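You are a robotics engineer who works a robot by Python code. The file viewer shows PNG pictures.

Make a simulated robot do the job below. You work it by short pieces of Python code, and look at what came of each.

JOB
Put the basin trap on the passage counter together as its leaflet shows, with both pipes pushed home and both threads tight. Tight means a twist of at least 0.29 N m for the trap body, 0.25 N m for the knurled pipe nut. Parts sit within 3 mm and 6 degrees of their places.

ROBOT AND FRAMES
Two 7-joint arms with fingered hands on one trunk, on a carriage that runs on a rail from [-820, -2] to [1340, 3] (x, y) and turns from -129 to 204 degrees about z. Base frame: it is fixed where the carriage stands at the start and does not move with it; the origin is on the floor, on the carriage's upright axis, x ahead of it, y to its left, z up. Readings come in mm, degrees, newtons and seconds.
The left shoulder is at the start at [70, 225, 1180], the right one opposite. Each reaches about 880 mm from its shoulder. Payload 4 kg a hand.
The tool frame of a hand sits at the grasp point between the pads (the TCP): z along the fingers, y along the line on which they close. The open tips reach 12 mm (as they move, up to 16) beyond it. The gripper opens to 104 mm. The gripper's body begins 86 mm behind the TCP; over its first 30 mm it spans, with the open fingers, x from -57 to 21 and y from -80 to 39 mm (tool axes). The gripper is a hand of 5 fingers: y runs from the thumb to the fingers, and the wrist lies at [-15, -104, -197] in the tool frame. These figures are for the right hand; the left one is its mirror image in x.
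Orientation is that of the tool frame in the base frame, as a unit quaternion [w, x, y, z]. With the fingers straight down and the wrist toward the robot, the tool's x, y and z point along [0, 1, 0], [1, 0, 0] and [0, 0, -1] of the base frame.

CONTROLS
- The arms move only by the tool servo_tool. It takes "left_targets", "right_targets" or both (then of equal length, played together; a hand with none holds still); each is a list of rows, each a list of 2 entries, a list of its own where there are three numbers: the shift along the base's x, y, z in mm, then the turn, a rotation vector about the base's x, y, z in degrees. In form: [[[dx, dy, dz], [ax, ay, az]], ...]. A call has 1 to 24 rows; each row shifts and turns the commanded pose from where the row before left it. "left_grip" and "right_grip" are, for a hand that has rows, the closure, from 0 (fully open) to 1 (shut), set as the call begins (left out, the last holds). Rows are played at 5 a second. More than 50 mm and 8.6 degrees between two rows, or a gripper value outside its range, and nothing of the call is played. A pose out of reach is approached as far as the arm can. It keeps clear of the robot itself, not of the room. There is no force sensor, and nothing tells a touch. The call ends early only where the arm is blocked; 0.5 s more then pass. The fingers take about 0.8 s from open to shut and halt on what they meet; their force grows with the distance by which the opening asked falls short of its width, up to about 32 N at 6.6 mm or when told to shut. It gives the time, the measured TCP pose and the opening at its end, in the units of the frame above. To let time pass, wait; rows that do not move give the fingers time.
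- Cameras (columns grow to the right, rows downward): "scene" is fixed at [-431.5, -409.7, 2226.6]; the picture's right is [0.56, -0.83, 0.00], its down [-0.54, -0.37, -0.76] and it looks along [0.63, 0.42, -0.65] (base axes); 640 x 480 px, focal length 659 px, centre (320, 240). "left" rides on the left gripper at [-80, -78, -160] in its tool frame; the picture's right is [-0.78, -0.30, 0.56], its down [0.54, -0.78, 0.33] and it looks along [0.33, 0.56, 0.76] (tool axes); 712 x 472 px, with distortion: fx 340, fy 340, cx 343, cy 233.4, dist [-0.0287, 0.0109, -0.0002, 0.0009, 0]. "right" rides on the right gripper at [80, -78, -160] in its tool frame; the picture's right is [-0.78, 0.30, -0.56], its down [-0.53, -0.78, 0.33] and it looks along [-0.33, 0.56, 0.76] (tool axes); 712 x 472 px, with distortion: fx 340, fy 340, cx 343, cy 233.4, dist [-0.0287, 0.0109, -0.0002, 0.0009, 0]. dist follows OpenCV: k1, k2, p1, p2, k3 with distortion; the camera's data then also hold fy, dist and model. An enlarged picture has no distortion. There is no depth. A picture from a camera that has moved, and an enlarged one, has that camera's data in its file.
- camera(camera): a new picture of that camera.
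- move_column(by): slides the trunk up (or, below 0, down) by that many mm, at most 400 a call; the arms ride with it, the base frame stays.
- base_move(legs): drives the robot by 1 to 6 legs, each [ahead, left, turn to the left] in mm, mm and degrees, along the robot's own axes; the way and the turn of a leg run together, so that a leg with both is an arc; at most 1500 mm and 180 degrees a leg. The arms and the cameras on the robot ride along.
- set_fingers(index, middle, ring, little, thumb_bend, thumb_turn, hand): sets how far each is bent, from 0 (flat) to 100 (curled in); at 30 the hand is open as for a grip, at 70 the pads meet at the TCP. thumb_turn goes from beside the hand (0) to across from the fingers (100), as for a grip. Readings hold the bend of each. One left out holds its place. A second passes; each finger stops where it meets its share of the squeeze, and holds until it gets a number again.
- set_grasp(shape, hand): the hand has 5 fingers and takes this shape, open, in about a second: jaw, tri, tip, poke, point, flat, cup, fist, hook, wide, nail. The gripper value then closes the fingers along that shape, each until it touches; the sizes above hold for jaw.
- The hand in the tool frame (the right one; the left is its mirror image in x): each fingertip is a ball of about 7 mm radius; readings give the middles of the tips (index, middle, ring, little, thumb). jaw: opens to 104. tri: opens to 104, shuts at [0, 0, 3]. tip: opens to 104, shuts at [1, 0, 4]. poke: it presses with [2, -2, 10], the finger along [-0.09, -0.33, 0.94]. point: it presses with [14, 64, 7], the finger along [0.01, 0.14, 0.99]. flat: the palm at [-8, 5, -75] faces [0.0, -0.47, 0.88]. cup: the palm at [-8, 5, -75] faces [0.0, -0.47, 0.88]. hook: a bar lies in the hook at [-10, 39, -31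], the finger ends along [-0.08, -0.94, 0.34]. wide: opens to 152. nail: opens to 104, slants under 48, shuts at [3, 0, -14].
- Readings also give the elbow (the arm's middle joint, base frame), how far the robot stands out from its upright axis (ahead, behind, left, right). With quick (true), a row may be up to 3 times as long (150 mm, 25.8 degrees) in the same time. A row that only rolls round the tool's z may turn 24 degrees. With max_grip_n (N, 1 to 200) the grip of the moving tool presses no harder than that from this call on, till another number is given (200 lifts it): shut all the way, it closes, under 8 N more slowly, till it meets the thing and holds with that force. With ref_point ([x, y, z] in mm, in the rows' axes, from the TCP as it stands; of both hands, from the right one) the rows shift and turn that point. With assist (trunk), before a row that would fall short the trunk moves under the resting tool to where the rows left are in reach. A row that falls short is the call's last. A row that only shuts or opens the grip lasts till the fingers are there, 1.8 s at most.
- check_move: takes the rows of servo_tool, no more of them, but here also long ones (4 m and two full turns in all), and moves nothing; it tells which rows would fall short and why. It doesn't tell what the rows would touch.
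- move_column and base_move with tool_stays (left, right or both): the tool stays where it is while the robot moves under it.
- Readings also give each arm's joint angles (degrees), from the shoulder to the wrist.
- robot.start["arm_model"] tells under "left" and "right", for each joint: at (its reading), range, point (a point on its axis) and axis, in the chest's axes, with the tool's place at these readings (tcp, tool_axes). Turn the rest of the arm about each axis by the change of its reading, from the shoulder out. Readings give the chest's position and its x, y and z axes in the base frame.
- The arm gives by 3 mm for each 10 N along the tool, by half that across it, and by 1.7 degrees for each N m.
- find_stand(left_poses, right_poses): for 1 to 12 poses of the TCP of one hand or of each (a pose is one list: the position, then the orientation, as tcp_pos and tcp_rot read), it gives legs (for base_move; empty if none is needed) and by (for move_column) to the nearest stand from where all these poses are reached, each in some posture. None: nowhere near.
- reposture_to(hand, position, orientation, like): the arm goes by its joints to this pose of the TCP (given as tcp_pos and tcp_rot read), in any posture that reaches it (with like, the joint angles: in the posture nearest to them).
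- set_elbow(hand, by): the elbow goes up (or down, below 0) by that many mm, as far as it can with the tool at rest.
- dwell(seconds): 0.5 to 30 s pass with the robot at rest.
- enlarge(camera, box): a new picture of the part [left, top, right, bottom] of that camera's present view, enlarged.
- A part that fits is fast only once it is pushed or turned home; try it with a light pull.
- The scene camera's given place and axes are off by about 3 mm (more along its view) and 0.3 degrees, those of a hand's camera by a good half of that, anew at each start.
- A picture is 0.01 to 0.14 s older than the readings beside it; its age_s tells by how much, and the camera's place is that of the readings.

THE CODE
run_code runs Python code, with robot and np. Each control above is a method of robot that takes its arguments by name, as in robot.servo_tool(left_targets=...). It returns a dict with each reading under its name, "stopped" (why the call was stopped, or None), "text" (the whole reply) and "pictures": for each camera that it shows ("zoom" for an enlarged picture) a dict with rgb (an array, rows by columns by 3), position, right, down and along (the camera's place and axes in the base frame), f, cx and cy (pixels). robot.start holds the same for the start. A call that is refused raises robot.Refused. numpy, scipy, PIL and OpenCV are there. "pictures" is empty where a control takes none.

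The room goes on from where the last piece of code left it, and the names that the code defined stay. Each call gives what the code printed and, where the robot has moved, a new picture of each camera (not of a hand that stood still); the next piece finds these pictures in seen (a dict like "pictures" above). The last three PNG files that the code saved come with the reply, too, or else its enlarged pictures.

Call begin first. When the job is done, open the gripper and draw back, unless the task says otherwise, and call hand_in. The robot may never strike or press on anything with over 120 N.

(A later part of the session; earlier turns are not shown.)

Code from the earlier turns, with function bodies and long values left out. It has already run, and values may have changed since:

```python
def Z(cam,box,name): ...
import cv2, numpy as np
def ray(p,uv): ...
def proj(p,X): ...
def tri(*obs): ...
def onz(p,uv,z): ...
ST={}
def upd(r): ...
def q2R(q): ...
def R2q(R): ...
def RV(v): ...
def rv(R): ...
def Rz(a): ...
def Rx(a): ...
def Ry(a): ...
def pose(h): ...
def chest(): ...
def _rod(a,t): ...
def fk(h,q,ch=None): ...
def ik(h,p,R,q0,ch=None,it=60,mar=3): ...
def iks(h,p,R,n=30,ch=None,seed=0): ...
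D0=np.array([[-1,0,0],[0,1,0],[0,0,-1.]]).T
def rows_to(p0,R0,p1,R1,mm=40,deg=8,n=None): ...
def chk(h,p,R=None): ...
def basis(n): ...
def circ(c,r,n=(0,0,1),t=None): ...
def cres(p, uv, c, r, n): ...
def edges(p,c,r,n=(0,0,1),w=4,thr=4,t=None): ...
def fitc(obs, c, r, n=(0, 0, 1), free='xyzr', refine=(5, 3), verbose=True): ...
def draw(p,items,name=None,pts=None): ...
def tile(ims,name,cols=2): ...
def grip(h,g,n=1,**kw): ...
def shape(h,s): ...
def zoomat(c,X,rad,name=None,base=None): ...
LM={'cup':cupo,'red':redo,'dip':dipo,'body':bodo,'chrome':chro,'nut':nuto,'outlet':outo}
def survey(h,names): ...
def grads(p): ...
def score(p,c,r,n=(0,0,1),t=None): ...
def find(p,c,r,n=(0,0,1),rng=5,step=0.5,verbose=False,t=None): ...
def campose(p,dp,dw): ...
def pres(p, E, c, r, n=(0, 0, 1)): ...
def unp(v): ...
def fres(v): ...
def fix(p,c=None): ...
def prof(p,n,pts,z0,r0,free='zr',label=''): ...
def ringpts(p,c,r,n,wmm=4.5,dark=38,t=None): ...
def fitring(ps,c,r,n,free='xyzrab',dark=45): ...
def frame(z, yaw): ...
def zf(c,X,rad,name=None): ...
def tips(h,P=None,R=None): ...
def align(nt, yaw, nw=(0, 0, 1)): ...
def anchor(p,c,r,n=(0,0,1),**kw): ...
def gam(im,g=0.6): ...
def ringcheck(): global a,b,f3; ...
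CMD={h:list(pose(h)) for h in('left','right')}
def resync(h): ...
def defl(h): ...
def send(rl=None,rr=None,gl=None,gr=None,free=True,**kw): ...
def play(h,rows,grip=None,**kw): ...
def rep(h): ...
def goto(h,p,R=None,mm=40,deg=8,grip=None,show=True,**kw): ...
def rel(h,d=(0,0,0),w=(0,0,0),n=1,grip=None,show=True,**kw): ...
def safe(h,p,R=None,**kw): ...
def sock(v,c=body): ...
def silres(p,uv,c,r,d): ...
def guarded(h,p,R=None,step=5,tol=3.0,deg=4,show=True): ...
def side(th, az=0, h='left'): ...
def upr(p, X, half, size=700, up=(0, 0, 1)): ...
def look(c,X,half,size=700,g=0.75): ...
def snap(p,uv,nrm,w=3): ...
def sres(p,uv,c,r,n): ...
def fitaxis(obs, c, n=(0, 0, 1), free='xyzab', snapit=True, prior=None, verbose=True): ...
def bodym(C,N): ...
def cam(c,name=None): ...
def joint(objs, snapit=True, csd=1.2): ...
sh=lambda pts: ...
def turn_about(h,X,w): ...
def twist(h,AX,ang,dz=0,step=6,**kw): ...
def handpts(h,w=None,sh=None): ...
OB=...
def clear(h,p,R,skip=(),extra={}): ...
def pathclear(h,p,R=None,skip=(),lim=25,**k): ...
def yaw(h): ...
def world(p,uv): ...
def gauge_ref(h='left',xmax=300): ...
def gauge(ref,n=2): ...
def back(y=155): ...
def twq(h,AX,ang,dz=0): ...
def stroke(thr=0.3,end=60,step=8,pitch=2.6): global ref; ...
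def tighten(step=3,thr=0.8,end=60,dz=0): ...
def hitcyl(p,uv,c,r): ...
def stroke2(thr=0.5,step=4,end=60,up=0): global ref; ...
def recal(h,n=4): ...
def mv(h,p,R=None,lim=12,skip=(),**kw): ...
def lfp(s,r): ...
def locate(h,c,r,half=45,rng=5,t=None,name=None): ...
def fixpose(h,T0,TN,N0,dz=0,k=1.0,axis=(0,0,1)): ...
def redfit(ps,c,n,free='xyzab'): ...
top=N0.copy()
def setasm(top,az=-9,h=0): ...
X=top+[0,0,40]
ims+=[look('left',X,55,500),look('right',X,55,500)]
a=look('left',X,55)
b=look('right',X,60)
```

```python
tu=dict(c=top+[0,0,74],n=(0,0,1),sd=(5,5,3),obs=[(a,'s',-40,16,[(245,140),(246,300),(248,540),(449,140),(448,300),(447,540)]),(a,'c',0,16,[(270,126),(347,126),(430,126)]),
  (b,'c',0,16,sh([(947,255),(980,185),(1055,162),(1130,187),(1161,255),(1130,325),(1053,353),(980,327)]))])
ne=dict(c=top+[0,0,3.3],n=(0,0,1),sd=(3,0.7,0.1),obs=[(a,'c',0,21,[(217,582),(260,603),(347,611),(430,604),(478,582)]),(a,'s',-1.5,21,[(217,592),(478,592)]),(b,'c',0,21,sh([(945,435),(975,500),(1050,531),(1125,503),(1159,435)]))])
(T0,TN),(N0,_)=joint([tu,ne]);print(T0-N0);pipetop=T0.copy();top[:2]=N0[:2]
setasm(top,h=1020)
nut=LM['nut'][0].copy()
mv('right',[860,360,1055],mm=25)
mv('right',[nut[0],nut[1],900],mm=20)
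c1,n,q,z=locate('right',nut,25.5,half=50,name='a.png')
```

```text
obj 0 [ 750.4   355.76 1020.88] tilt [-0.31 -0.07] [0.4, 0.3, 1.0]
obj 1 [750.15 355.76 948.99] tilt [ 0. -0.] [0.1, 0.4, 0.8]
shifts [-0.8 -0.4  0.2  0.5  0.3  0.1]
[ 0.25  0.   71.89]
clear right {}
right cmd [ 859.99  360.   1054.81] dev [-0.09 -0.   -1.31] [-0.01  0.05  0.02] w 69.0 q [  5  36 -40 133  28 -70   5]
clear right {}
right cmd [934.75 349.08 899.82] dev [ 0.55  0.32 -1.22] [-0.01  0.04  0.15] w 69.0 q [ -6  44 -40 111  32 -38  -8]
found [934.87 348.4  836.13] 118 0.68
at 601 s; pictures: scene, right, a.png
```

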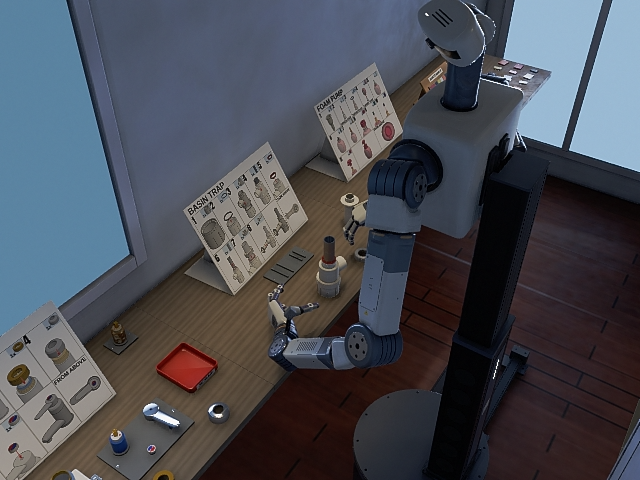

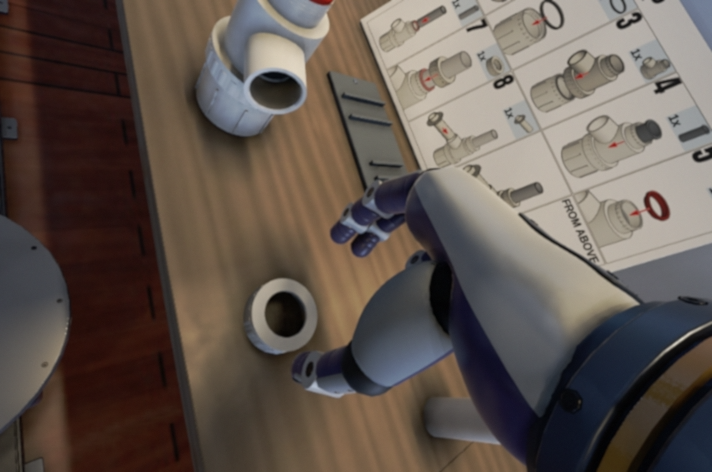

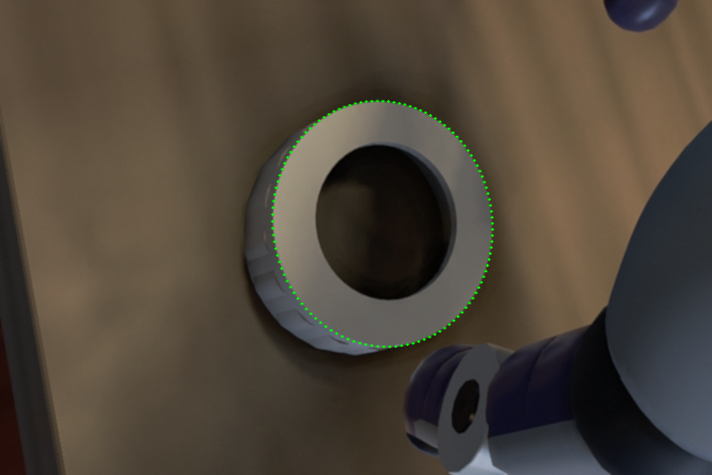

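```python
nut=(nut+c1)/2
Rc=Rz(50)@D0
grip('right',0.3)
guarded('right',[nut[0],nut[1],856],Rc,step=12)
c2,n,q,z=locate('right',nut,25.5,half=50)
assert n>60 and np.linalg.norm(c2-nut)<3
nut=(2*nut+c2)/3
assert guarded('right',[nut[0],nut[1],833.5],step=4)
grip('right',0.46);b0=look('right',nut,50,600)
grip('right',1,max_grip_n=8);grip('right',1,n=2);rep('right');print(ST['right_fingertips'])
rel('right',[0,0,15],n=3);P,R=pose('right');b1=look('right',P,50,600)
rel('right',[0,0,205],n=9);OB.pop('nut')
print(ST['right_fingertips'])
mv('right',[top[0],top[1],1053],mm=20)
X=pipetop+[0,0,15]
a=look('left',X,45);b=look('right',X,45)
tile([b0,b1],'b.png');tile([z for z in (a,b) if z],'a.png')
```

```text
CONTACT right [934.77 348.72 856.  ] [-0.67  1.98 -2.5 ] [0.16 0.2  0.16]
found [935.66 347.97 836.13] 117 0.46
right cmd [935.07 348.47 833.5 ] dev [ 1.03  1.23 -0.4 ] [0.16 0.2  0.16] w 73.5 q [ -3  40 -45  98  35 -31 -13]
right cmd [935.07 348.47 833.5 ] dev [0.63 1.33 0.  ] [0.16 0.2  0.16] w 44.2 q [ -3  40 -45  98  35 -31 -13]
[[9.5, 27.5, 4.7], [-8.9, 29.2, 4.1], [-25.1, -6.4, -63.8], [-36.3, -6.6, -70.1], [0.1, -31.1, 2.7]]
right cmd [935.05 348.52 848.52] dev [-0.15  0.38  0.18] [0.14 0.18 0.14] w 44.2 q [ -4  41 -44 101  35 -33 -12]
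right cmd [ 935.05  348.38 1053.52] dev [ 0.05 -0.98 -0.02] [0.12 0.15 0.12] w 44.2 q [  0  54 -33 135  40 -60   4]
[[9.5, 27.5, 4.7], [-8.9, 29.2, 4.1], [-24.7, -4.1, -65.8], [-37.3, -6.4, -70.5], [0.1, -31.1, 2.7]]
clear right {}
right cmd [ 750.15  355.83 1052.96] dev [ 0.05  0.47 -0.26] [0.11 0.13 0.11] w 44.2 q [ 13  18 -52 125  16 -80  12]
at 617 s; pictures: scene, right, b.png, a.png
```

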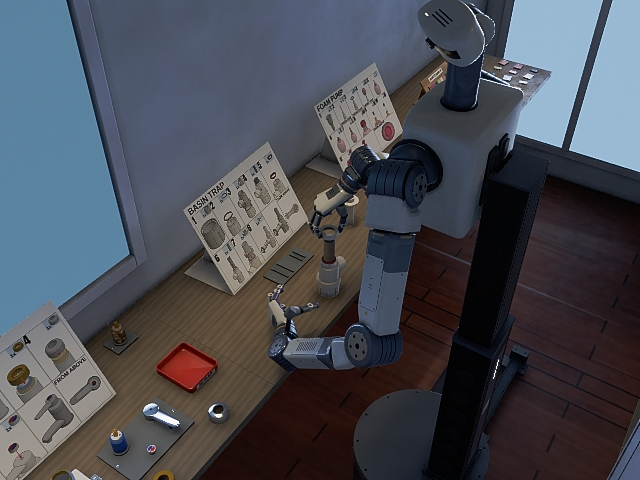

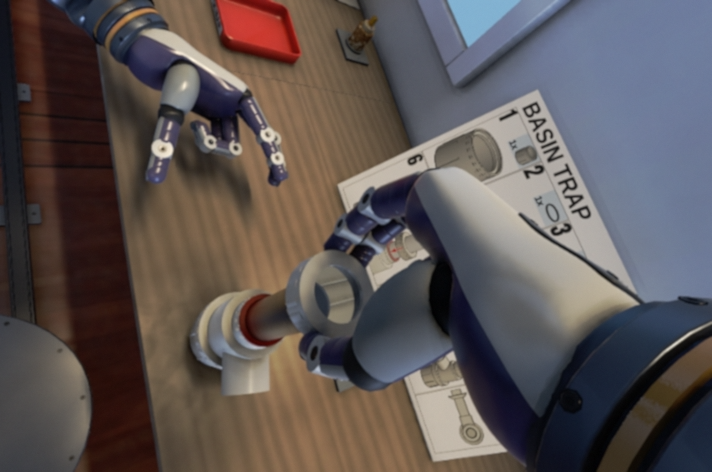

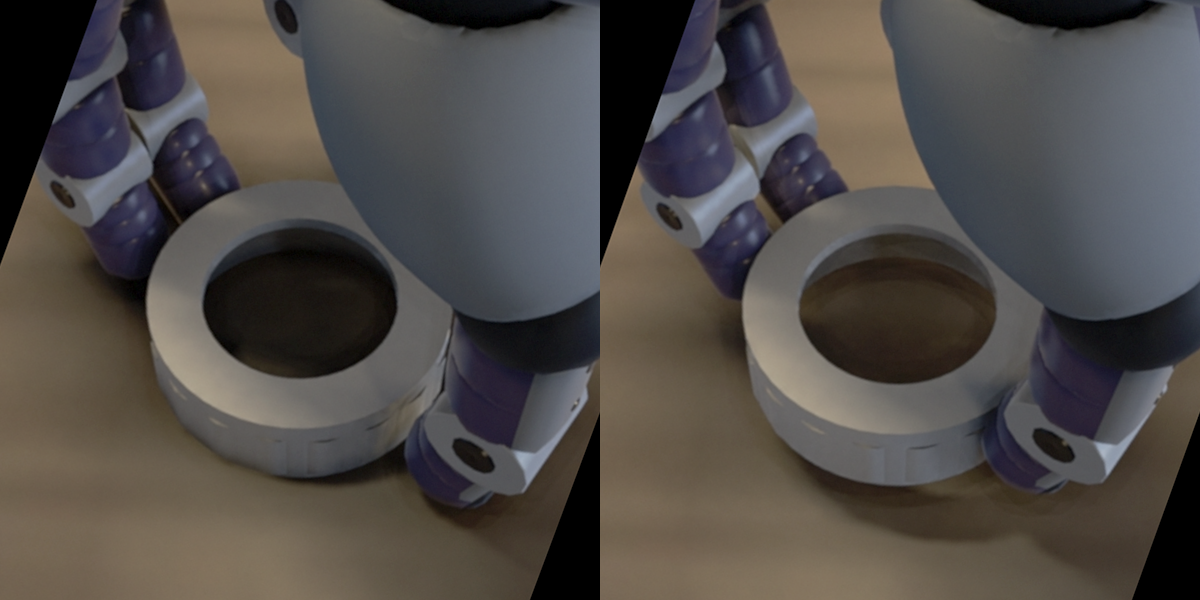

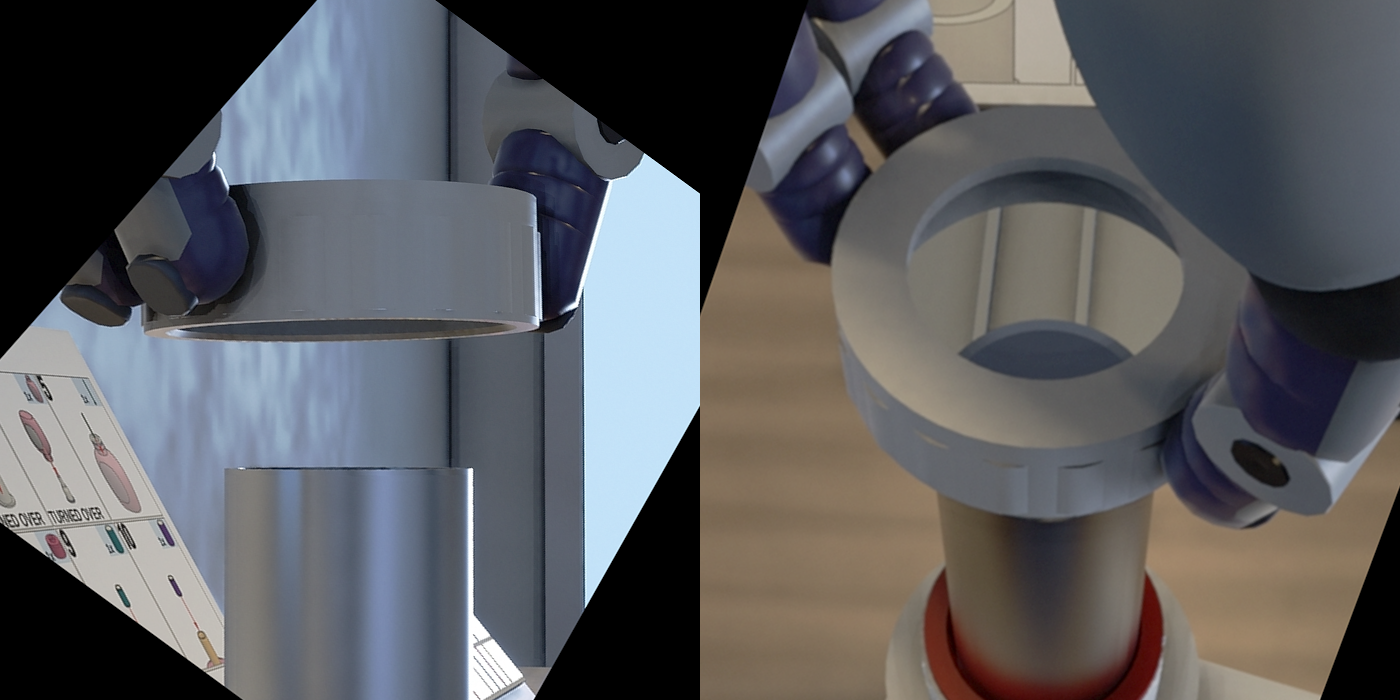

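```python
nu=dict(c=pipetop+[0,0,34],n=(0,0,1),sd=(5,3,3),obs=[(a,'c',0,25.5,[(260,182),(350,180),(450,183),(520,190)]),(a,'c',-16.3,25.6,[(200,315),(340,310),(470,312),(200,339),(340,341),(480,335)]),(a,'s',-3,25.5,[(536,205),(536,220)]),(a,'s',-14,25.7,[(142,315),(540,315)]),
  (b,'c',0,16.45,sh([(906,265),(950,187),(1045,157),(1130,180),(1184,270),(1140,350),(1045,380),(950,348)])),(b,'c',0,25.5,sh([(831,270),(870,172),(960,118),(1040,105),(900,398),(1040,448),(1150,422)]))])
pi_=dict(c=pipetop,n=(0,0,1),sd=(3,1,0.3),obs=[(a,'s',-10,16,[(225,480),(225,580),(226,680),(473,480),(473,580),(473,680)]),(a,'c',0,16,[(270,468),(347,468),(430,468)]),(b,'c',0,16,sh([(975,343),(1045,319),(1115,342)])),(b,'s',-30,16,sh([(941,510),(945,560),(950,610),(1153,500),(1147,560),(1142,610)]))])
(T0,TN),(N0,_)=joint([nu,pi_]);print(T0-N0)
p,R=fixpose('right',T0,TN,N0,dz=-(T0-N0)[2]+7)
goto('right',p,R,mm=5)
X=pipetop+[0,0,0]
a=look('left',X,35);b=look('right',X,35)
tile([a,b],'a.png')
```

```text
obj 0 [ 750.88  357.1  1054.81] tilt [0.8  1.14] [1.3, 2.7, 0.2, 1.4, 0.7, 0.8]
obj 1 [ 750.91  355.85 1020.45] tilt [ 0.01 -0.  ] [0.2, 0.4, 0.3, 0.8]
shifts [-1.5 -0.6 -0.2  1.2  0.5  1.1]
[-0.03  1.25 34.37]
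right cmd [ 750.28  354.77 1025.44] dev [ 0.52  1.13 -0.84] [0.2  0.11 0.  ] w 44.2 q [ 11  19 -54 122  13 -75  11]
at 618 s; pictures: scene, right, a.png
```

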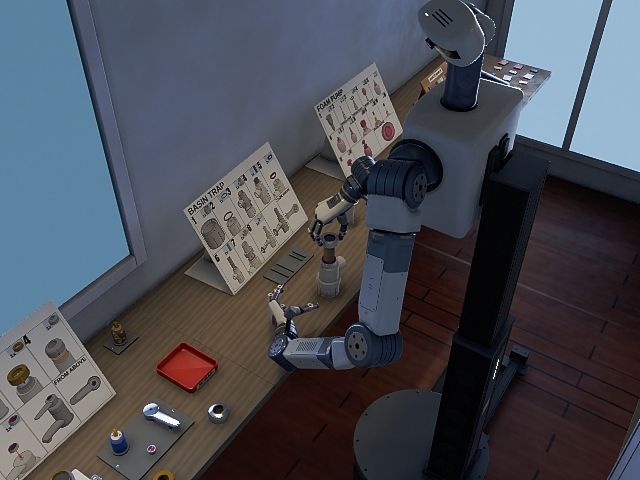

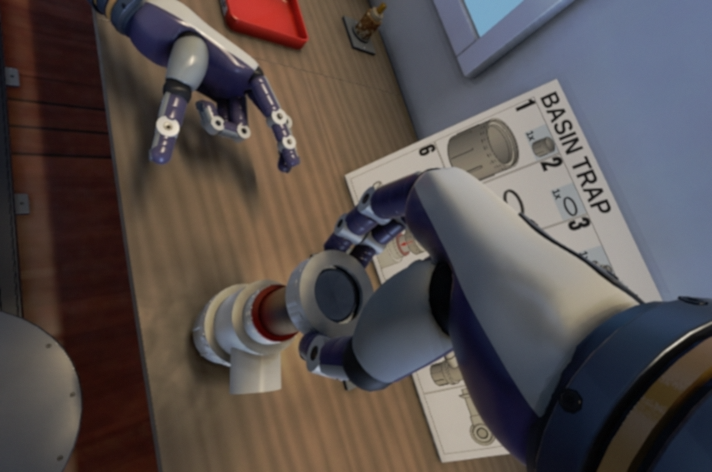

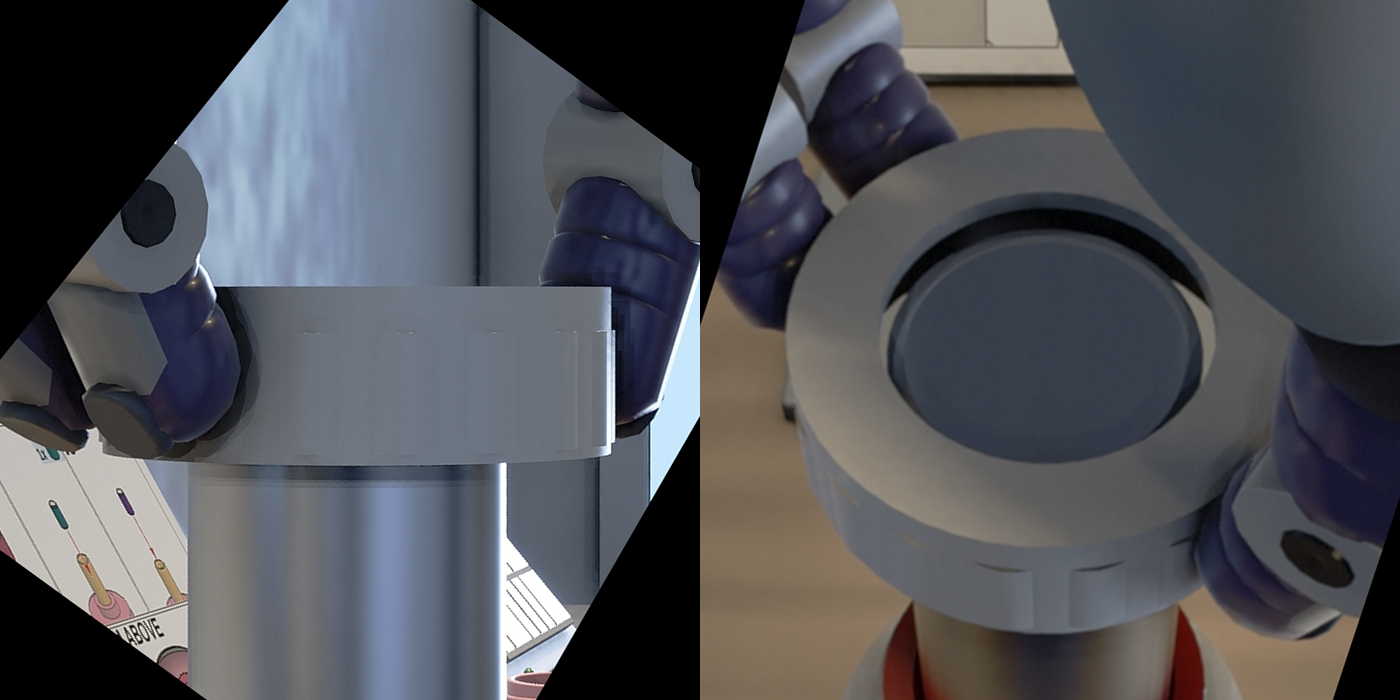

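```python
rel('right',[-0.37,0.9,-2],free=False)
ims=[look('left',X,35,500),look('right',X,35,500)]
for k in range(6):
    rel('right',[0,0,-1.5],free=False);d,w=defl('right')
    if d[2]>2.5: break
ims+=[look('left',X,35,500),look('right',X,35,500)]
tile(ims,'a.png')
```

```text
right cmd [ 749.91  355.67 1023.44] dev [-1.41 -0.17 -2.24] [-0.11 -0.03  0.  ] w 44.2 q [ 11  19 -54 122  13 -75  11]
right cmd [ 749.91  355.67 1021.94] dev [-0.61 -0.17 -0.84] [-0.01  0.02  0.  ] w 44.2 q [ 11  19 -54 121  12 -75  11]
right cmd [ 749.91  355.67 1020.44] dev [ 0.19 -0.37 -0.74] [-0.11 -0.03  0.  ] w 44.2 q [ 11  19 -54 121  12 -75  11]
right cmd [ 749.91  355.67 1018.94] dev [-0.21 -1.17 -0.74] [-0.11 -0.03  0.  ] w 44.2 q [ 11  19 -54 121  12 -74  11]
right cmd [ 749.91  355.67 1017.44] dev [-0.41  0.73 -0.44] [-0.11 -0.03  0.  ] w 44.2 q [ 10  19 -54 121  12 -74  11]
right cmd [ 749.91  355.67 1015.94] dev [-0.81  0.33 -2.14] [-0.01  0.02  0.  ] w 44.2 q [ 10  19 -54 120  12 -74  11]
right cmd [ 749.91  355.67 1014.44] dev [-1.71  0.43 -0.34] [-0.01  0.02  0.  ] w 44.2 q [ 10  19 -54 120  12 -73  11]
at 622 s; pictures: scene, right, a.png
```

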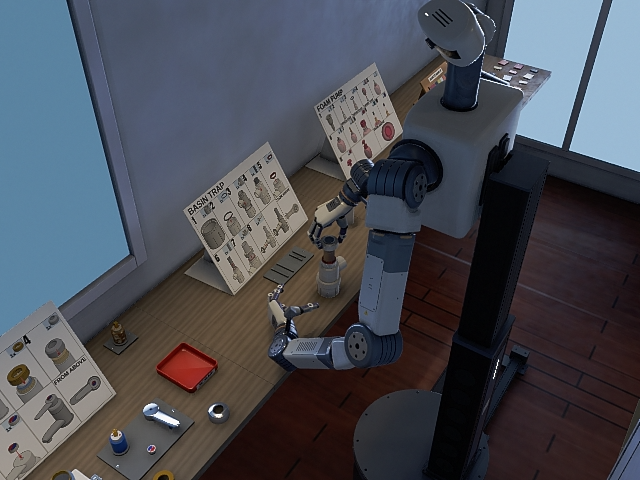

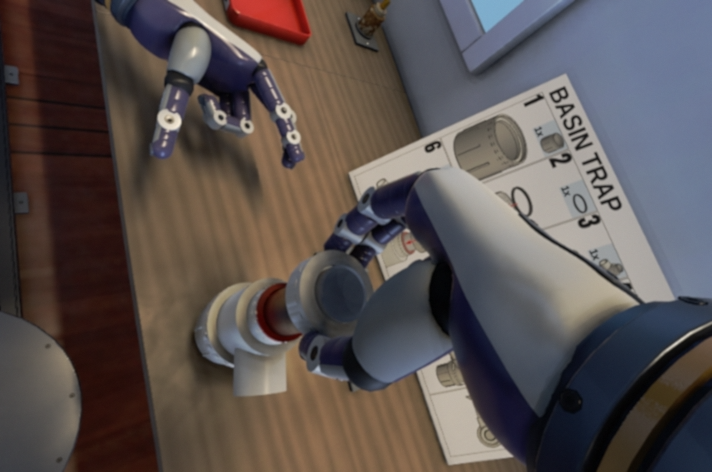

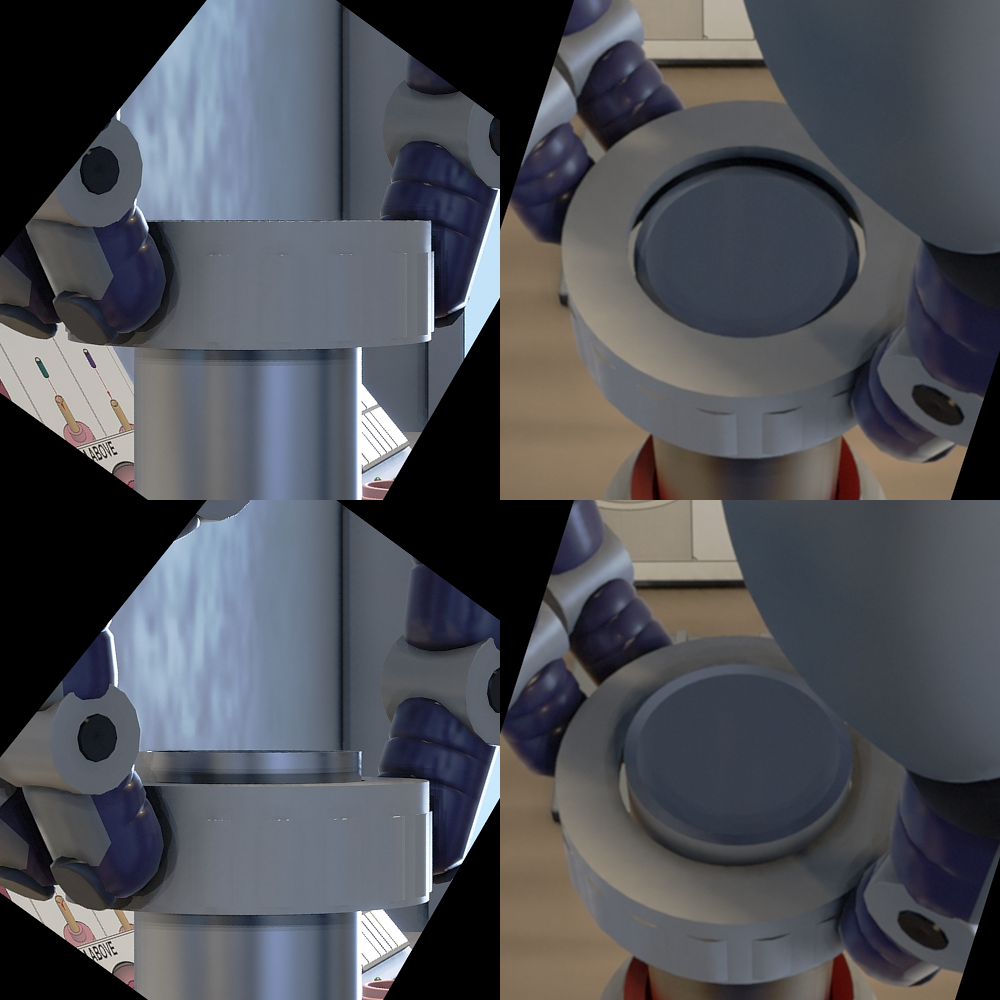

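```python
X=top+[0,0,45]
ims=[]
for dz in(-24,-10,-8):
    ok=guarded('right',CMD['right'][0]+[0,0,dz],step=4,tol=3.5)
    ims.append(look('left',X,65,500))
    if not ok: break
ims.append(look('right',X,65,500))
tile(ims,'a.png')
```

```text
right cmd [749.91 355.67 990.44] dev [-0.51  0.33 -1.24] [ 0.04 -0.09  0.1 ] w 44.0 q [  9  19 -55 117  11 -69  10]
right cmd [749.91 355.67 980.44] dev [-0.31  0.53 -1.74] [ 0.04 -0.09  0.1 ] w 42.7 q [  8  20 -55 116  11 -67  10]
right cmd [749.91 355.67 972.44] dev [-1.01 -1.07 -1.14] [-0.01  0.01  0.11] w 42.8 q [  8  20 -55 115  10 -66  10]
at 628 s; pictures: scene, right, a.png
```

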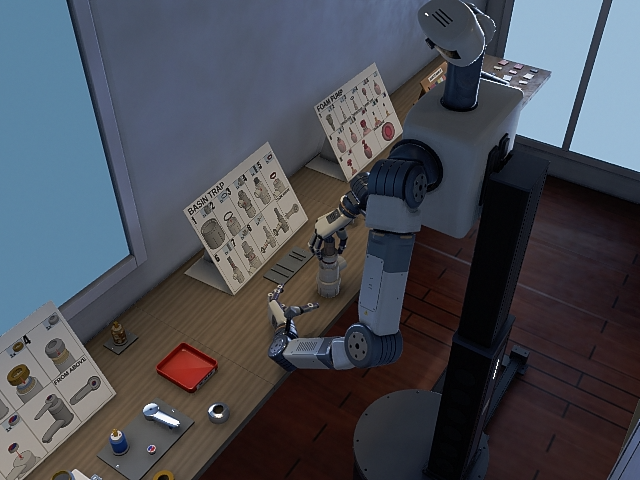

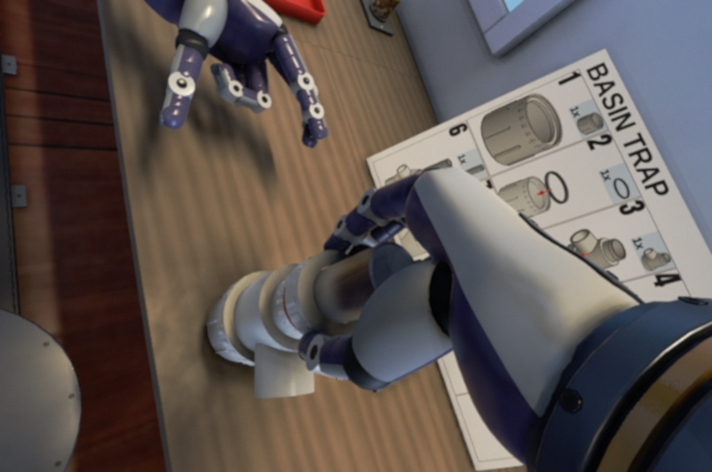

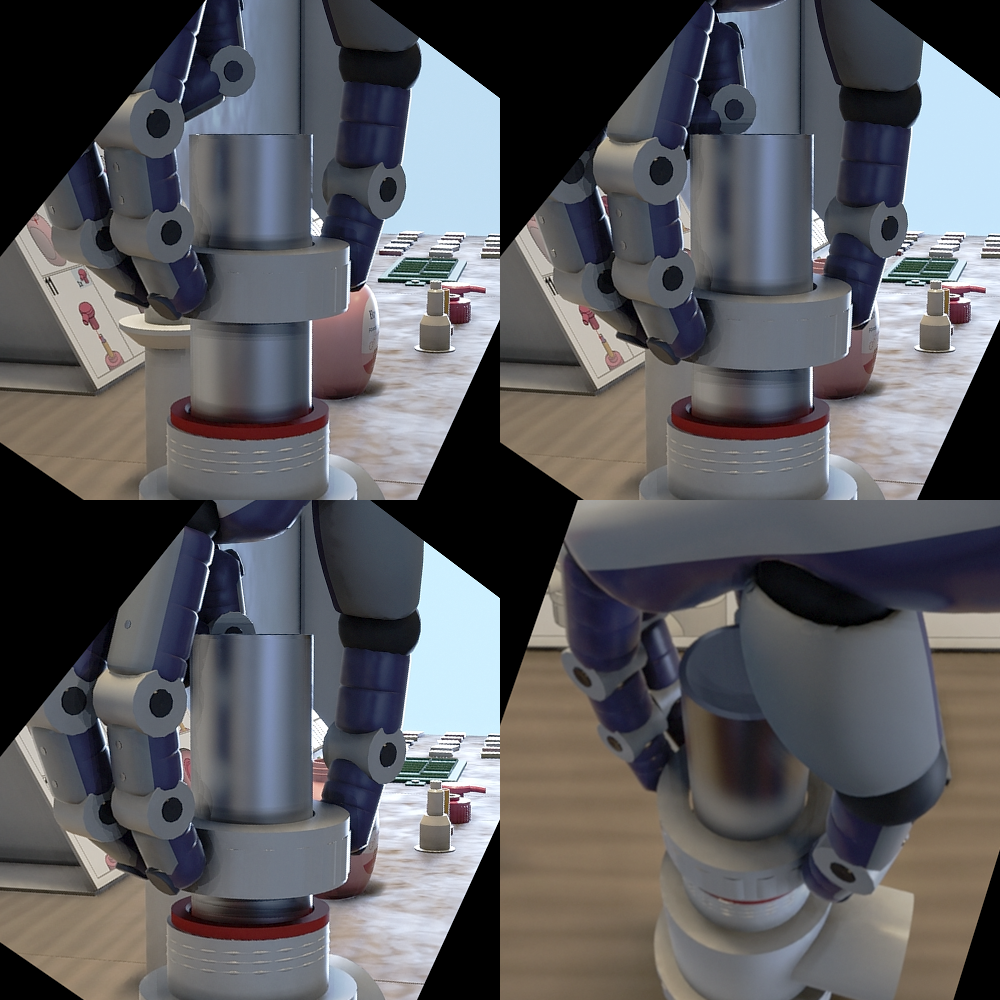

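```python
CMD['right'][0]=CMD['right'][0]+[-0.5,0,-1.1]
X=top+[0,0,50]
for k in range(14):
    rel('right',[0,0,-1.5],free=False);d,w=defl('right')
    if k==5: m=look('left',X,70,600)
    if d[2]>2.2: break
tile([m,look('left',X,70,600)],'a.png')
```

```text
right cmd [749.41 355.67 969.84] dev [ 0.89 -0.07 -0.24] [-0.06  0.12  0.  ] w 42.8 q [  8  20 -55 114  10 -66  10]
right cmd [749.41 355.67 968.34] dev [-0.11 -0.87 -0.04] [-0.11 -0.03  0.  ] w 42.8 q [  8  20 -55 114  10 -65  10]
right cmd [749.41 355.67 966.84] dev [ 0.19 -0.67  0.76] [-0.11 -0.03  0.  ] w 42.8 q [  8  20 -55 114  10 -65  10]
right cmd [749.41 355.67 965.34] dev [-1.21 -0.67  0.56] [-0.06  0.12  0.  ] w 42.8 q [  8  20 -55 114  10 -65  10]
right cmd [749.41 355.67 963.84] dev [-0.01 -0.77  1.36] [-0.06  0.12  0.  ] w 42.8 q [  8  20 -55 114  10 -65  10]
right cmd [749.41 355.67 962.34] dev [-0.61 -1.27  0.96] [-0.06  0.12  0.  ] w 42.8 q [  8  20 -55 113  10 -64  10]
right cmd [749.41 355.67 960.84] dev [-0.21 -1.07  0.46] [-0.06  0.12  0.  ] w 42.8 q [  8  20 -55 113  10 -64  10]
right cmd [749.41 355.67 959.34] dev [-0.31 -0.07  0.66] [-0.06  0.12  0.  ] w 42.8 q [  8  20 -55 113  10 -64  10]
right cmd [749.41 355.67 957.84] dev [-0.41 -1.07  0.96] [-0.06  0.12  0.  ] w 41.2 q [  8  20 -55 113  10 -64  10]
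right cmd [749.41 355.67 956.34] dev [-0.21 -0.27  1.06] [-0.11 -0.03  0.  ] w 40.3 q [  8  20 -55 112  10 -63  10]
right cmd [749.41 355.67 954.84] dev [ 0.19 -0.77  0.36] [-0.06  0.12  0.  ] w 40.3 q [  8  20 -55 112  10 -63  10]
right cmd [749.41 355.67 953.34] dev [ 0.19 -0.57  1.46] [-0.06  0.12  0.  ] w 40.5 q [  8  20 -55 112  10 -63  10]
right cmd [749.41 355.67 951.84] dev [-0.61  0.53  2.86] [0.15 0.22 0.  ] w 40.9 q [  7  20 -55 112  10 -63  10]
at 635 s; pictures: scene, right, a.png
```

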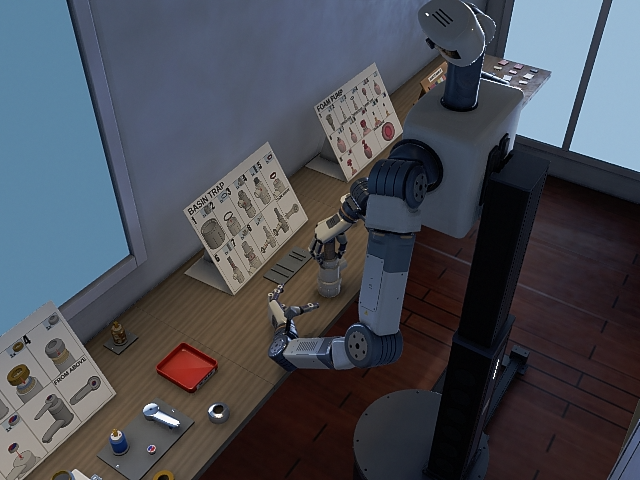

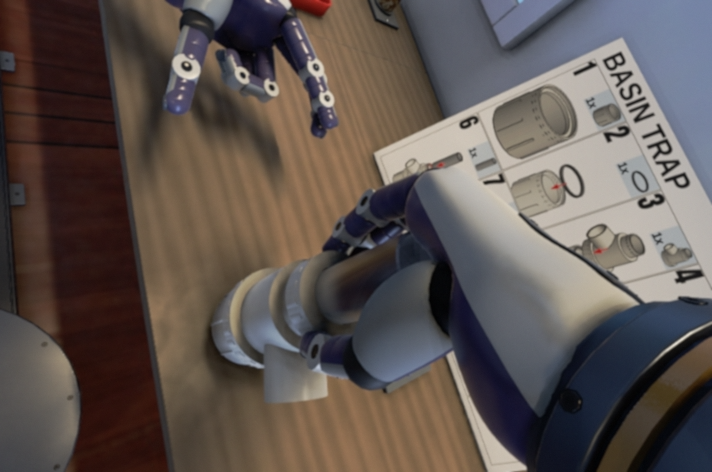

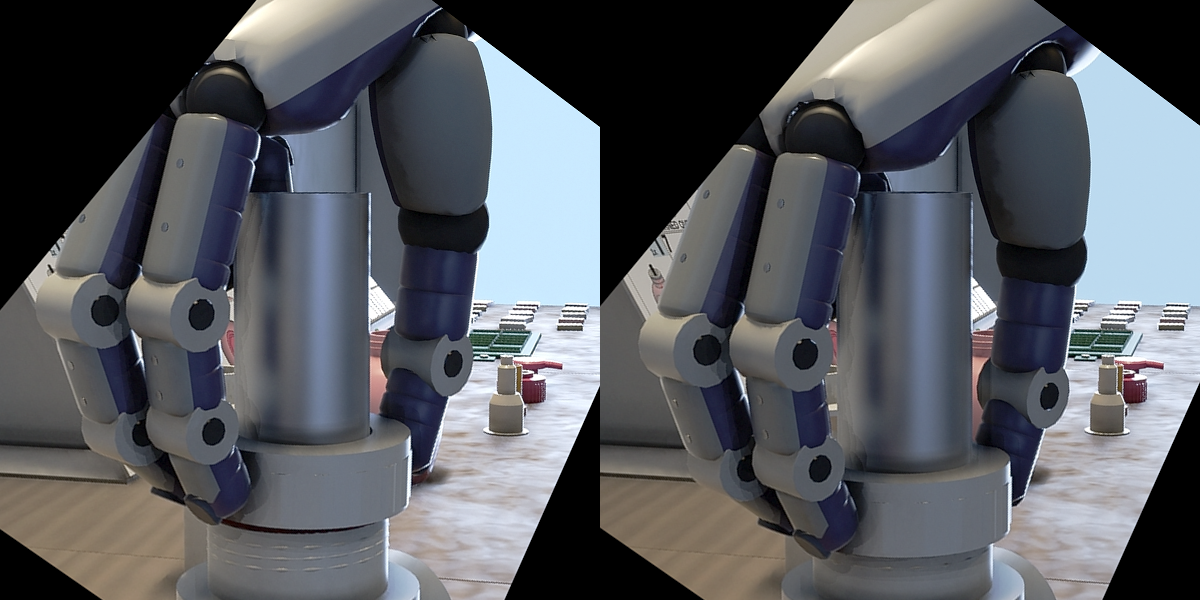

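```python
rel('right',[0,0,2],free=False)
grip('right',0.45);grip('right',0.3)
R=CMD['right'][1]
rel('right',R@np.array([-3,-2,0]),free=False)
assert guarded('right',CMD['right'][0]+[0,0,90],step=9,tol=3.5)
a=look('left',top+[0,0,30],55)
b=look('right',top+[0,0,30],55)
tile([a,b],'a.png')
```

```text
right cmd [749.41 355.67 953.84] dev [-0.41  0.53  1.06] [-0.01  0.01  0.11] w 40.9 q [  8  20 -55 112  10 -63  10]
right cmd [752.87 356.69 953.91] dev [ 0.73 -0.79  0.09] [-0.01  0.01  0.11] w 71.9 q [  7  20 -55 112  10 -63  10]
right cmd [ 752.87  356.69 1043.91] dev [ 0.23  1.61 -0.51] [0.1  0.06 0.11] w 71.9 q [ 12  18 -53 124  14 -79  11]
at 644 s; pictures: scene, right, a.png
```

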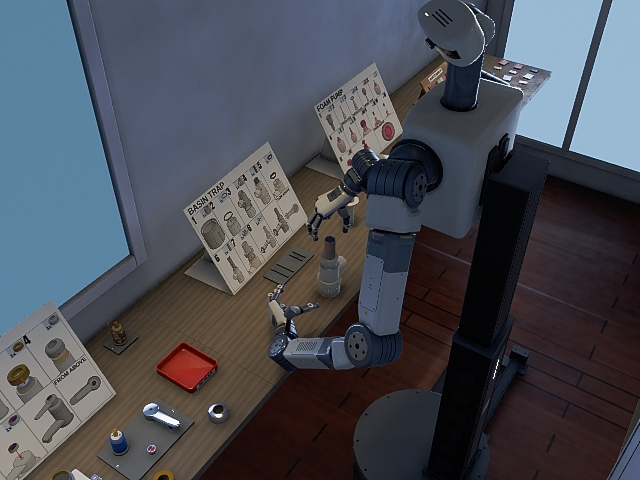

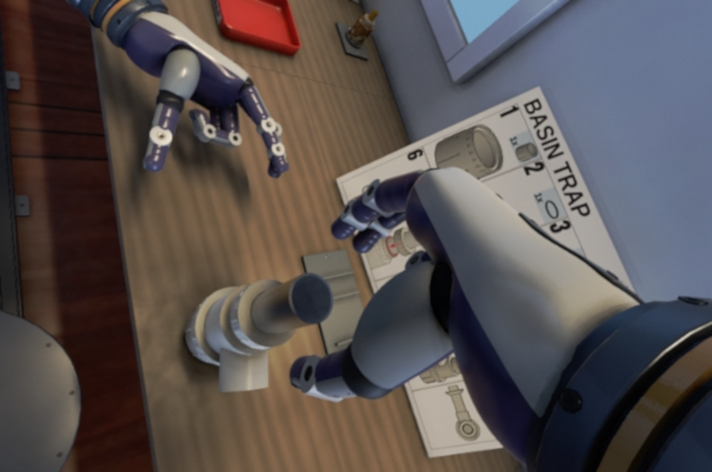

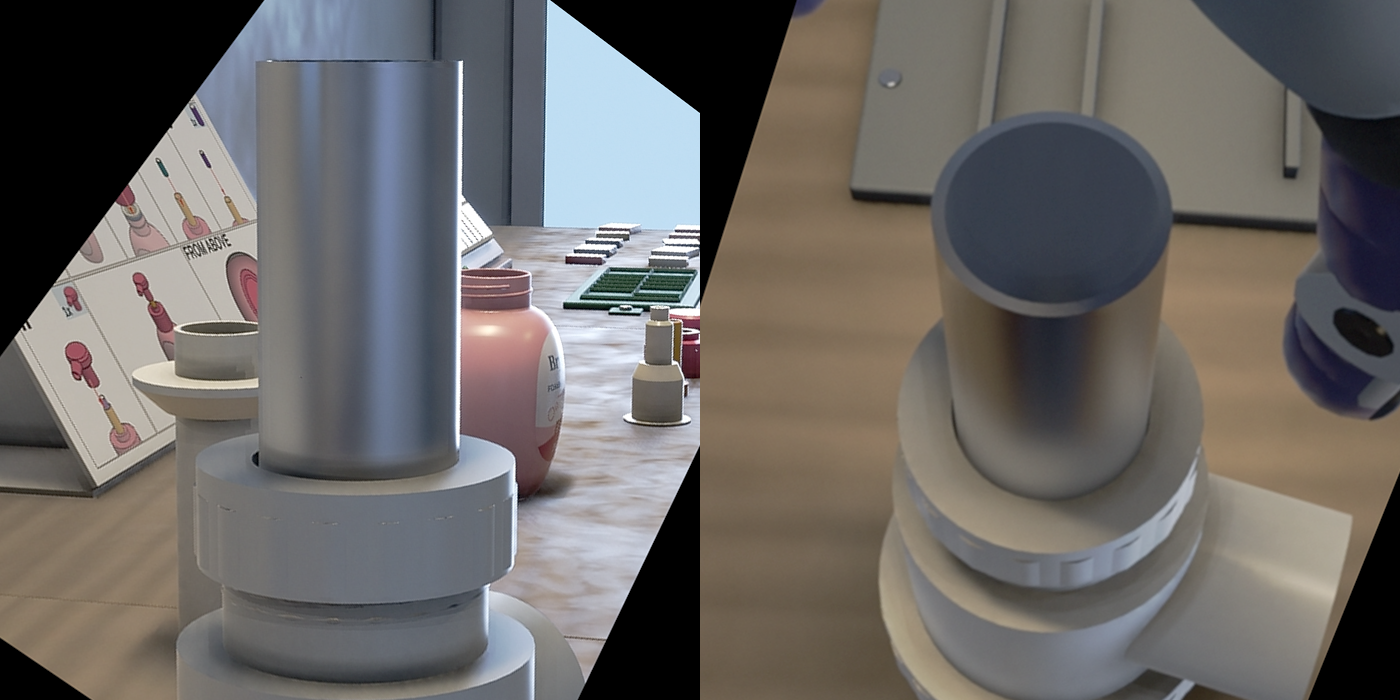

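```python
tu=dict(c=top+[0,0,74],n=(0,0,1),sd=(5,5,3),obs=[(a,'s',-40,16,[(257,80),(258,250),(259,430),(463,80),(461,250),(459,430)]),(a,'c',0,16,[(280,60),(360,60),(440,60)]),
  (b,'c',0,16,sh([(931,215),(965,140),(1052,111),(1135,140),(1173,215),(1138,288),(1052,316),(968,288)]))])
nu=dict(c=top+[0,0,11],n=(0,0,1),sd=(5,4,2),obs=[(a,'c',0,25.5,[(198,462),(250,485),(355,494),(460,486),(515,462)]),(a,'c',-16.3,25.5,[(230,588),(355,604),(480,589)]),(b,'c',0,25.5,sh([(897,420),(940,510),(1050,554),(1160,510),(1203,420)]))])
ne=dict(c=top,n=(0,0,1),sd=(5,0.3,0.1),obs=[(a,'s',-30,28.8,[(177,670),(178,690),(535,670),(534,690)]),(a,'c',-17.3,21.45,[(250,665),(355,682),(460,665)]),(b,'c',-17.3,28.8,sh([(893,500),(940,590),(1045,632),(1160,590),(1208,490)]))])
(T0,TN),(U0,UN),(N0,_)=joint([tu,nu,ne]);print(T0-N0,U0-N0);top[:2]=N0[:2];setasm(top,h=1020)
mv('right',[860,360,1060],Rz(30)@D0,mm=25)
Rl=side(35,-30);dl=Rl[:,2].copy();dh=np.array([dl[0],dl[1],0]);dh/=np.linalg.norm(dh)
HL=np.array([top[0],top[1],847.])
mv('left',HL-dh*100+[0,0,40],Rl,mm=15,deg=5)
mv('left',HL-dh*60+[0,0,15],Rl,mm=12)
ok=guarded('left',HL-dh*30+[0,0,5],Rl,step=8,tol=3.5) and guarded('left',HL,Rl,step=5,tol=3.5)
if ok:
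    grip('left',0.25);ref=gauge_ref()
    a0=look('left',top+[0,0,-40],80)
    grip('left',1,max_grip_n=10);grip('left',1,n=2);grip('left',1,max_grip_n=28);grip('left',1,n=2);rep('left');print(ST['left_fingertips'],gauge(ref))
    tile([a0,look('left',top+[0,0,-40],80)],'a.png')
```

```text
obj 0 [ 750.83  354.19 1021.17] tilt [-0.1   0.04] [0.6, 0.6, 0.4]
obj 1 [750.58 354.78 958.62] tilt [-0.26 -0.26] [0.3, 0.3, 0.4]
obj 2 [750.59 354.61 945.74] tilt [-0.01  0.01] [0.4, 0.8, 0.6]
shifts [-0.3 -0.4  0.1  0.2  0.7  0.8]
[ 0.24 -0.42 75.44] [-0.01  0.17 12.88]
clear right {}
right cmd [ 859.96  360.09 1060.21] dev [-0.26  0.61  1.49] [ 0.04  0.22 -0.08] w 71.6 q [  2  29 -40 136  11 -81  23]
clear left {}
left cmd [664.   404.46 886.88] dev [ 0.1  -1.06 -0.88] [-0.16  0.38 -0.07] w 102.0 q [ 10  33 -38  69 113 -51 -38]
clear left {}
left cmd [698.77 384.63 861.88] dev [ 1.03  0.17 -0.88] [0.02 0.33 0.02] w 102.0 q [  8  28 -39  68 111 -48 -40]
left cmd [724.61 369.61 852.  ] dev [ 0.59 -1.51 -0.8 ] [0.02 0.38 0.02] w 102.0 q [  7  27 -41  68 110 -44 -40]
left cmd [750.59 354.61 847.  ] dev [ 1.01 -0.21 -0.4 ] [-0.01  0.28  0.04] w 102.0 q [  6  25 -43  70 108 -41 -39]
left cmd [750.59 354.61 847.  ] dev [ 0.21 -0.71 -1.2 ] [-0.08  0.41 -0.03] w 49.6 q [  6  25 -43  70 108 -41 -39]
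[[-7.4, 33.0, 3.3], [9.8, 35.1, 3.9], [25.2, -5.7, -65.1], [35.2, -5.1, -70.5], [0.6, -37.4, 2.9]] (array([ 0.  ,  0.08, -0.16]), array([-0.02,  0.05, -0.02]), 209, np.float64(0.011836314527902634))
at 660 s; pictures: scene, right, left, a.png
```

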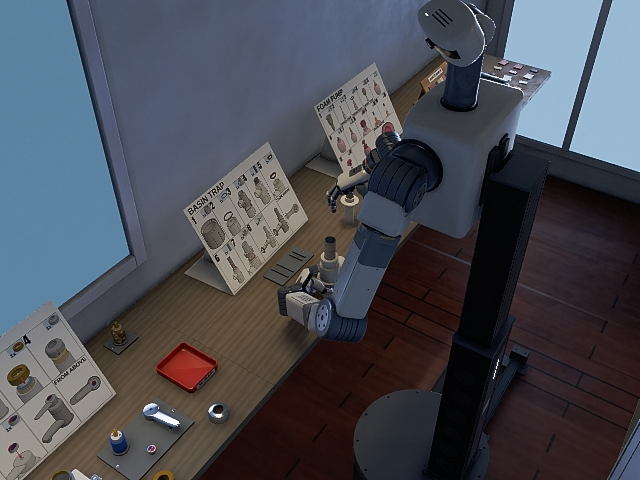

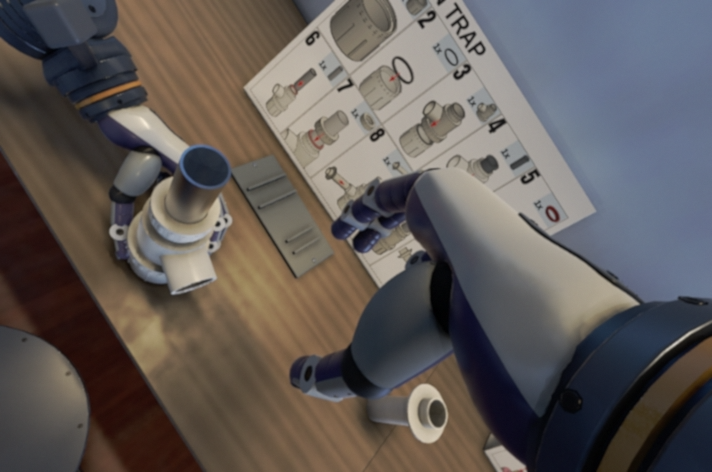

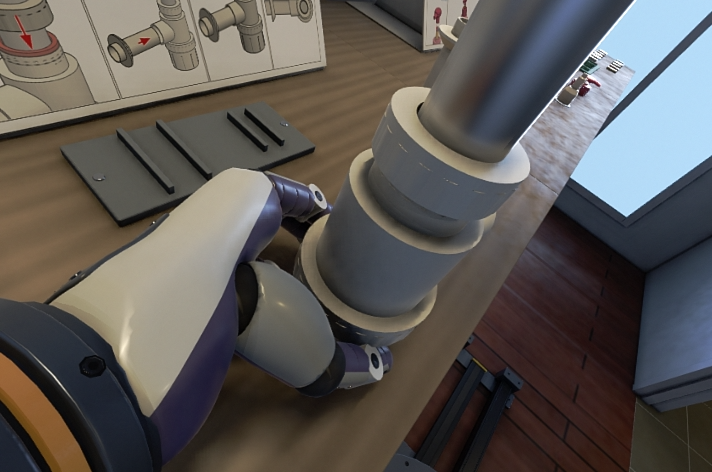

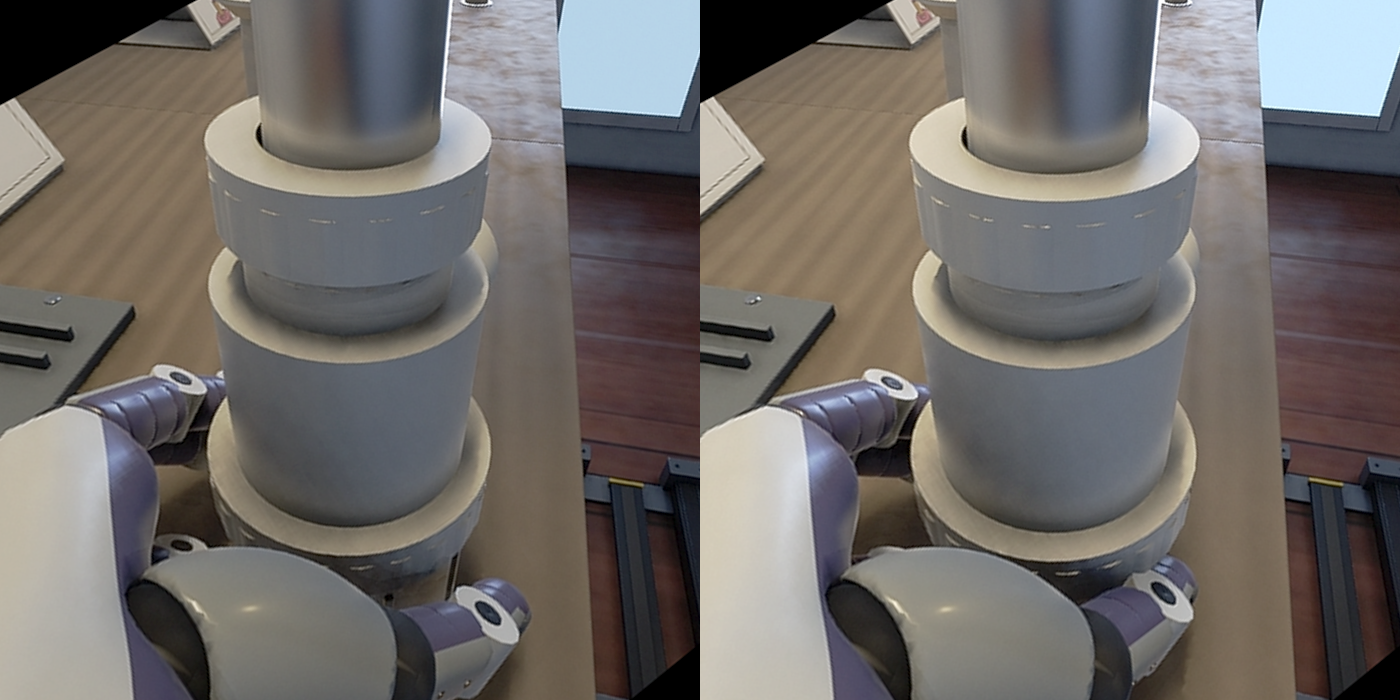

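```python
Rn=side(60,205,'right');dn=np.array([Rn[0,2],Rn[1,2],0]);dn/=np.linalg.norm(dn)
C=np.array([top[0],top[1],950.5])
mv('right',C-dn*85+[0,0,60],Rn,mm=20,deg=5)
mv('right',C-dn*70+[0,0,12],Rn,mm=15)
b=look('right',top+[0,0,25],65);a=look('left',top+[0,0,0],50)
tile([a,b],'a.png')
q=np.array(ST['right_joint angles'])
for sgn in(1,-1):
    qq=q.copy()
    for az in np.arange(205,205+sgn*101,sgn*20):
        R=side(60,az,'right');qq,e=ik('right',C-3.6*R[:,2],R,qq);print(az,np.round(qq).astype(int),round(e,3),fk('right',qq)[2][3].round())
```

```text
clear right {}
right cmd [ 827.6   390.67 1010.65] dev [-0.2   0.93  1.05] [-0.08 -0.31 -0.18] w 71.6 q [  0  29 -30 117  42 -57  20]
clear right {}
right cmd [814.1  384.22 962.49] dev [ 0.5   0.18 -0.09] [-0.27  0.07 -0.15] w 71.6 q [ -2  26 -33 110  40 -50  17]
205 [ -5  18 -37 109  28 -51  21] 0.0 [1104.   63. 1113.]
225 [  9  24 -46 102  51 -53   3] 0.0 [1134.  138. 1129.]
245 [ 21  23 -53  93  70 -60 -17] 0.0 [1129.  198. 1146.]
265 [ 30  18 -59  82  80 -71 -35] 0.0 [1100.  246. 1161.]
285 [ 37  11 -64  71  85 -83 -50] 0.001 [1059.  283. 1176.]
305 [ 43   3 -69  60  86 -93 -65] 0.001 [1011.  309. 1195.]
205 [ -5  18 -37 109  28 -51  21] 0.0 [1104.   63. 1113.]
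185 [-17   8 -32 113   3 -49  36] 0.0 [1046.   -9. 1111.]
165 [-28  -8 -27 113 -22 -44  48] 0.0 [ 955.  -72. 1136.]
145 [-35 -20 -27 109 -51 -41  73] 0.0 [ 887.  -95. 1170.]
125 [-31 -20 -34 102 -72 -58 106] 0.0 [ 884.  -76. 1160.]
105 [-21 -20 -42  93 -75 -81 127] 0.0 [ 882.  -29. 1141.]
at 663 s; pictures: scene, right, a.png
```

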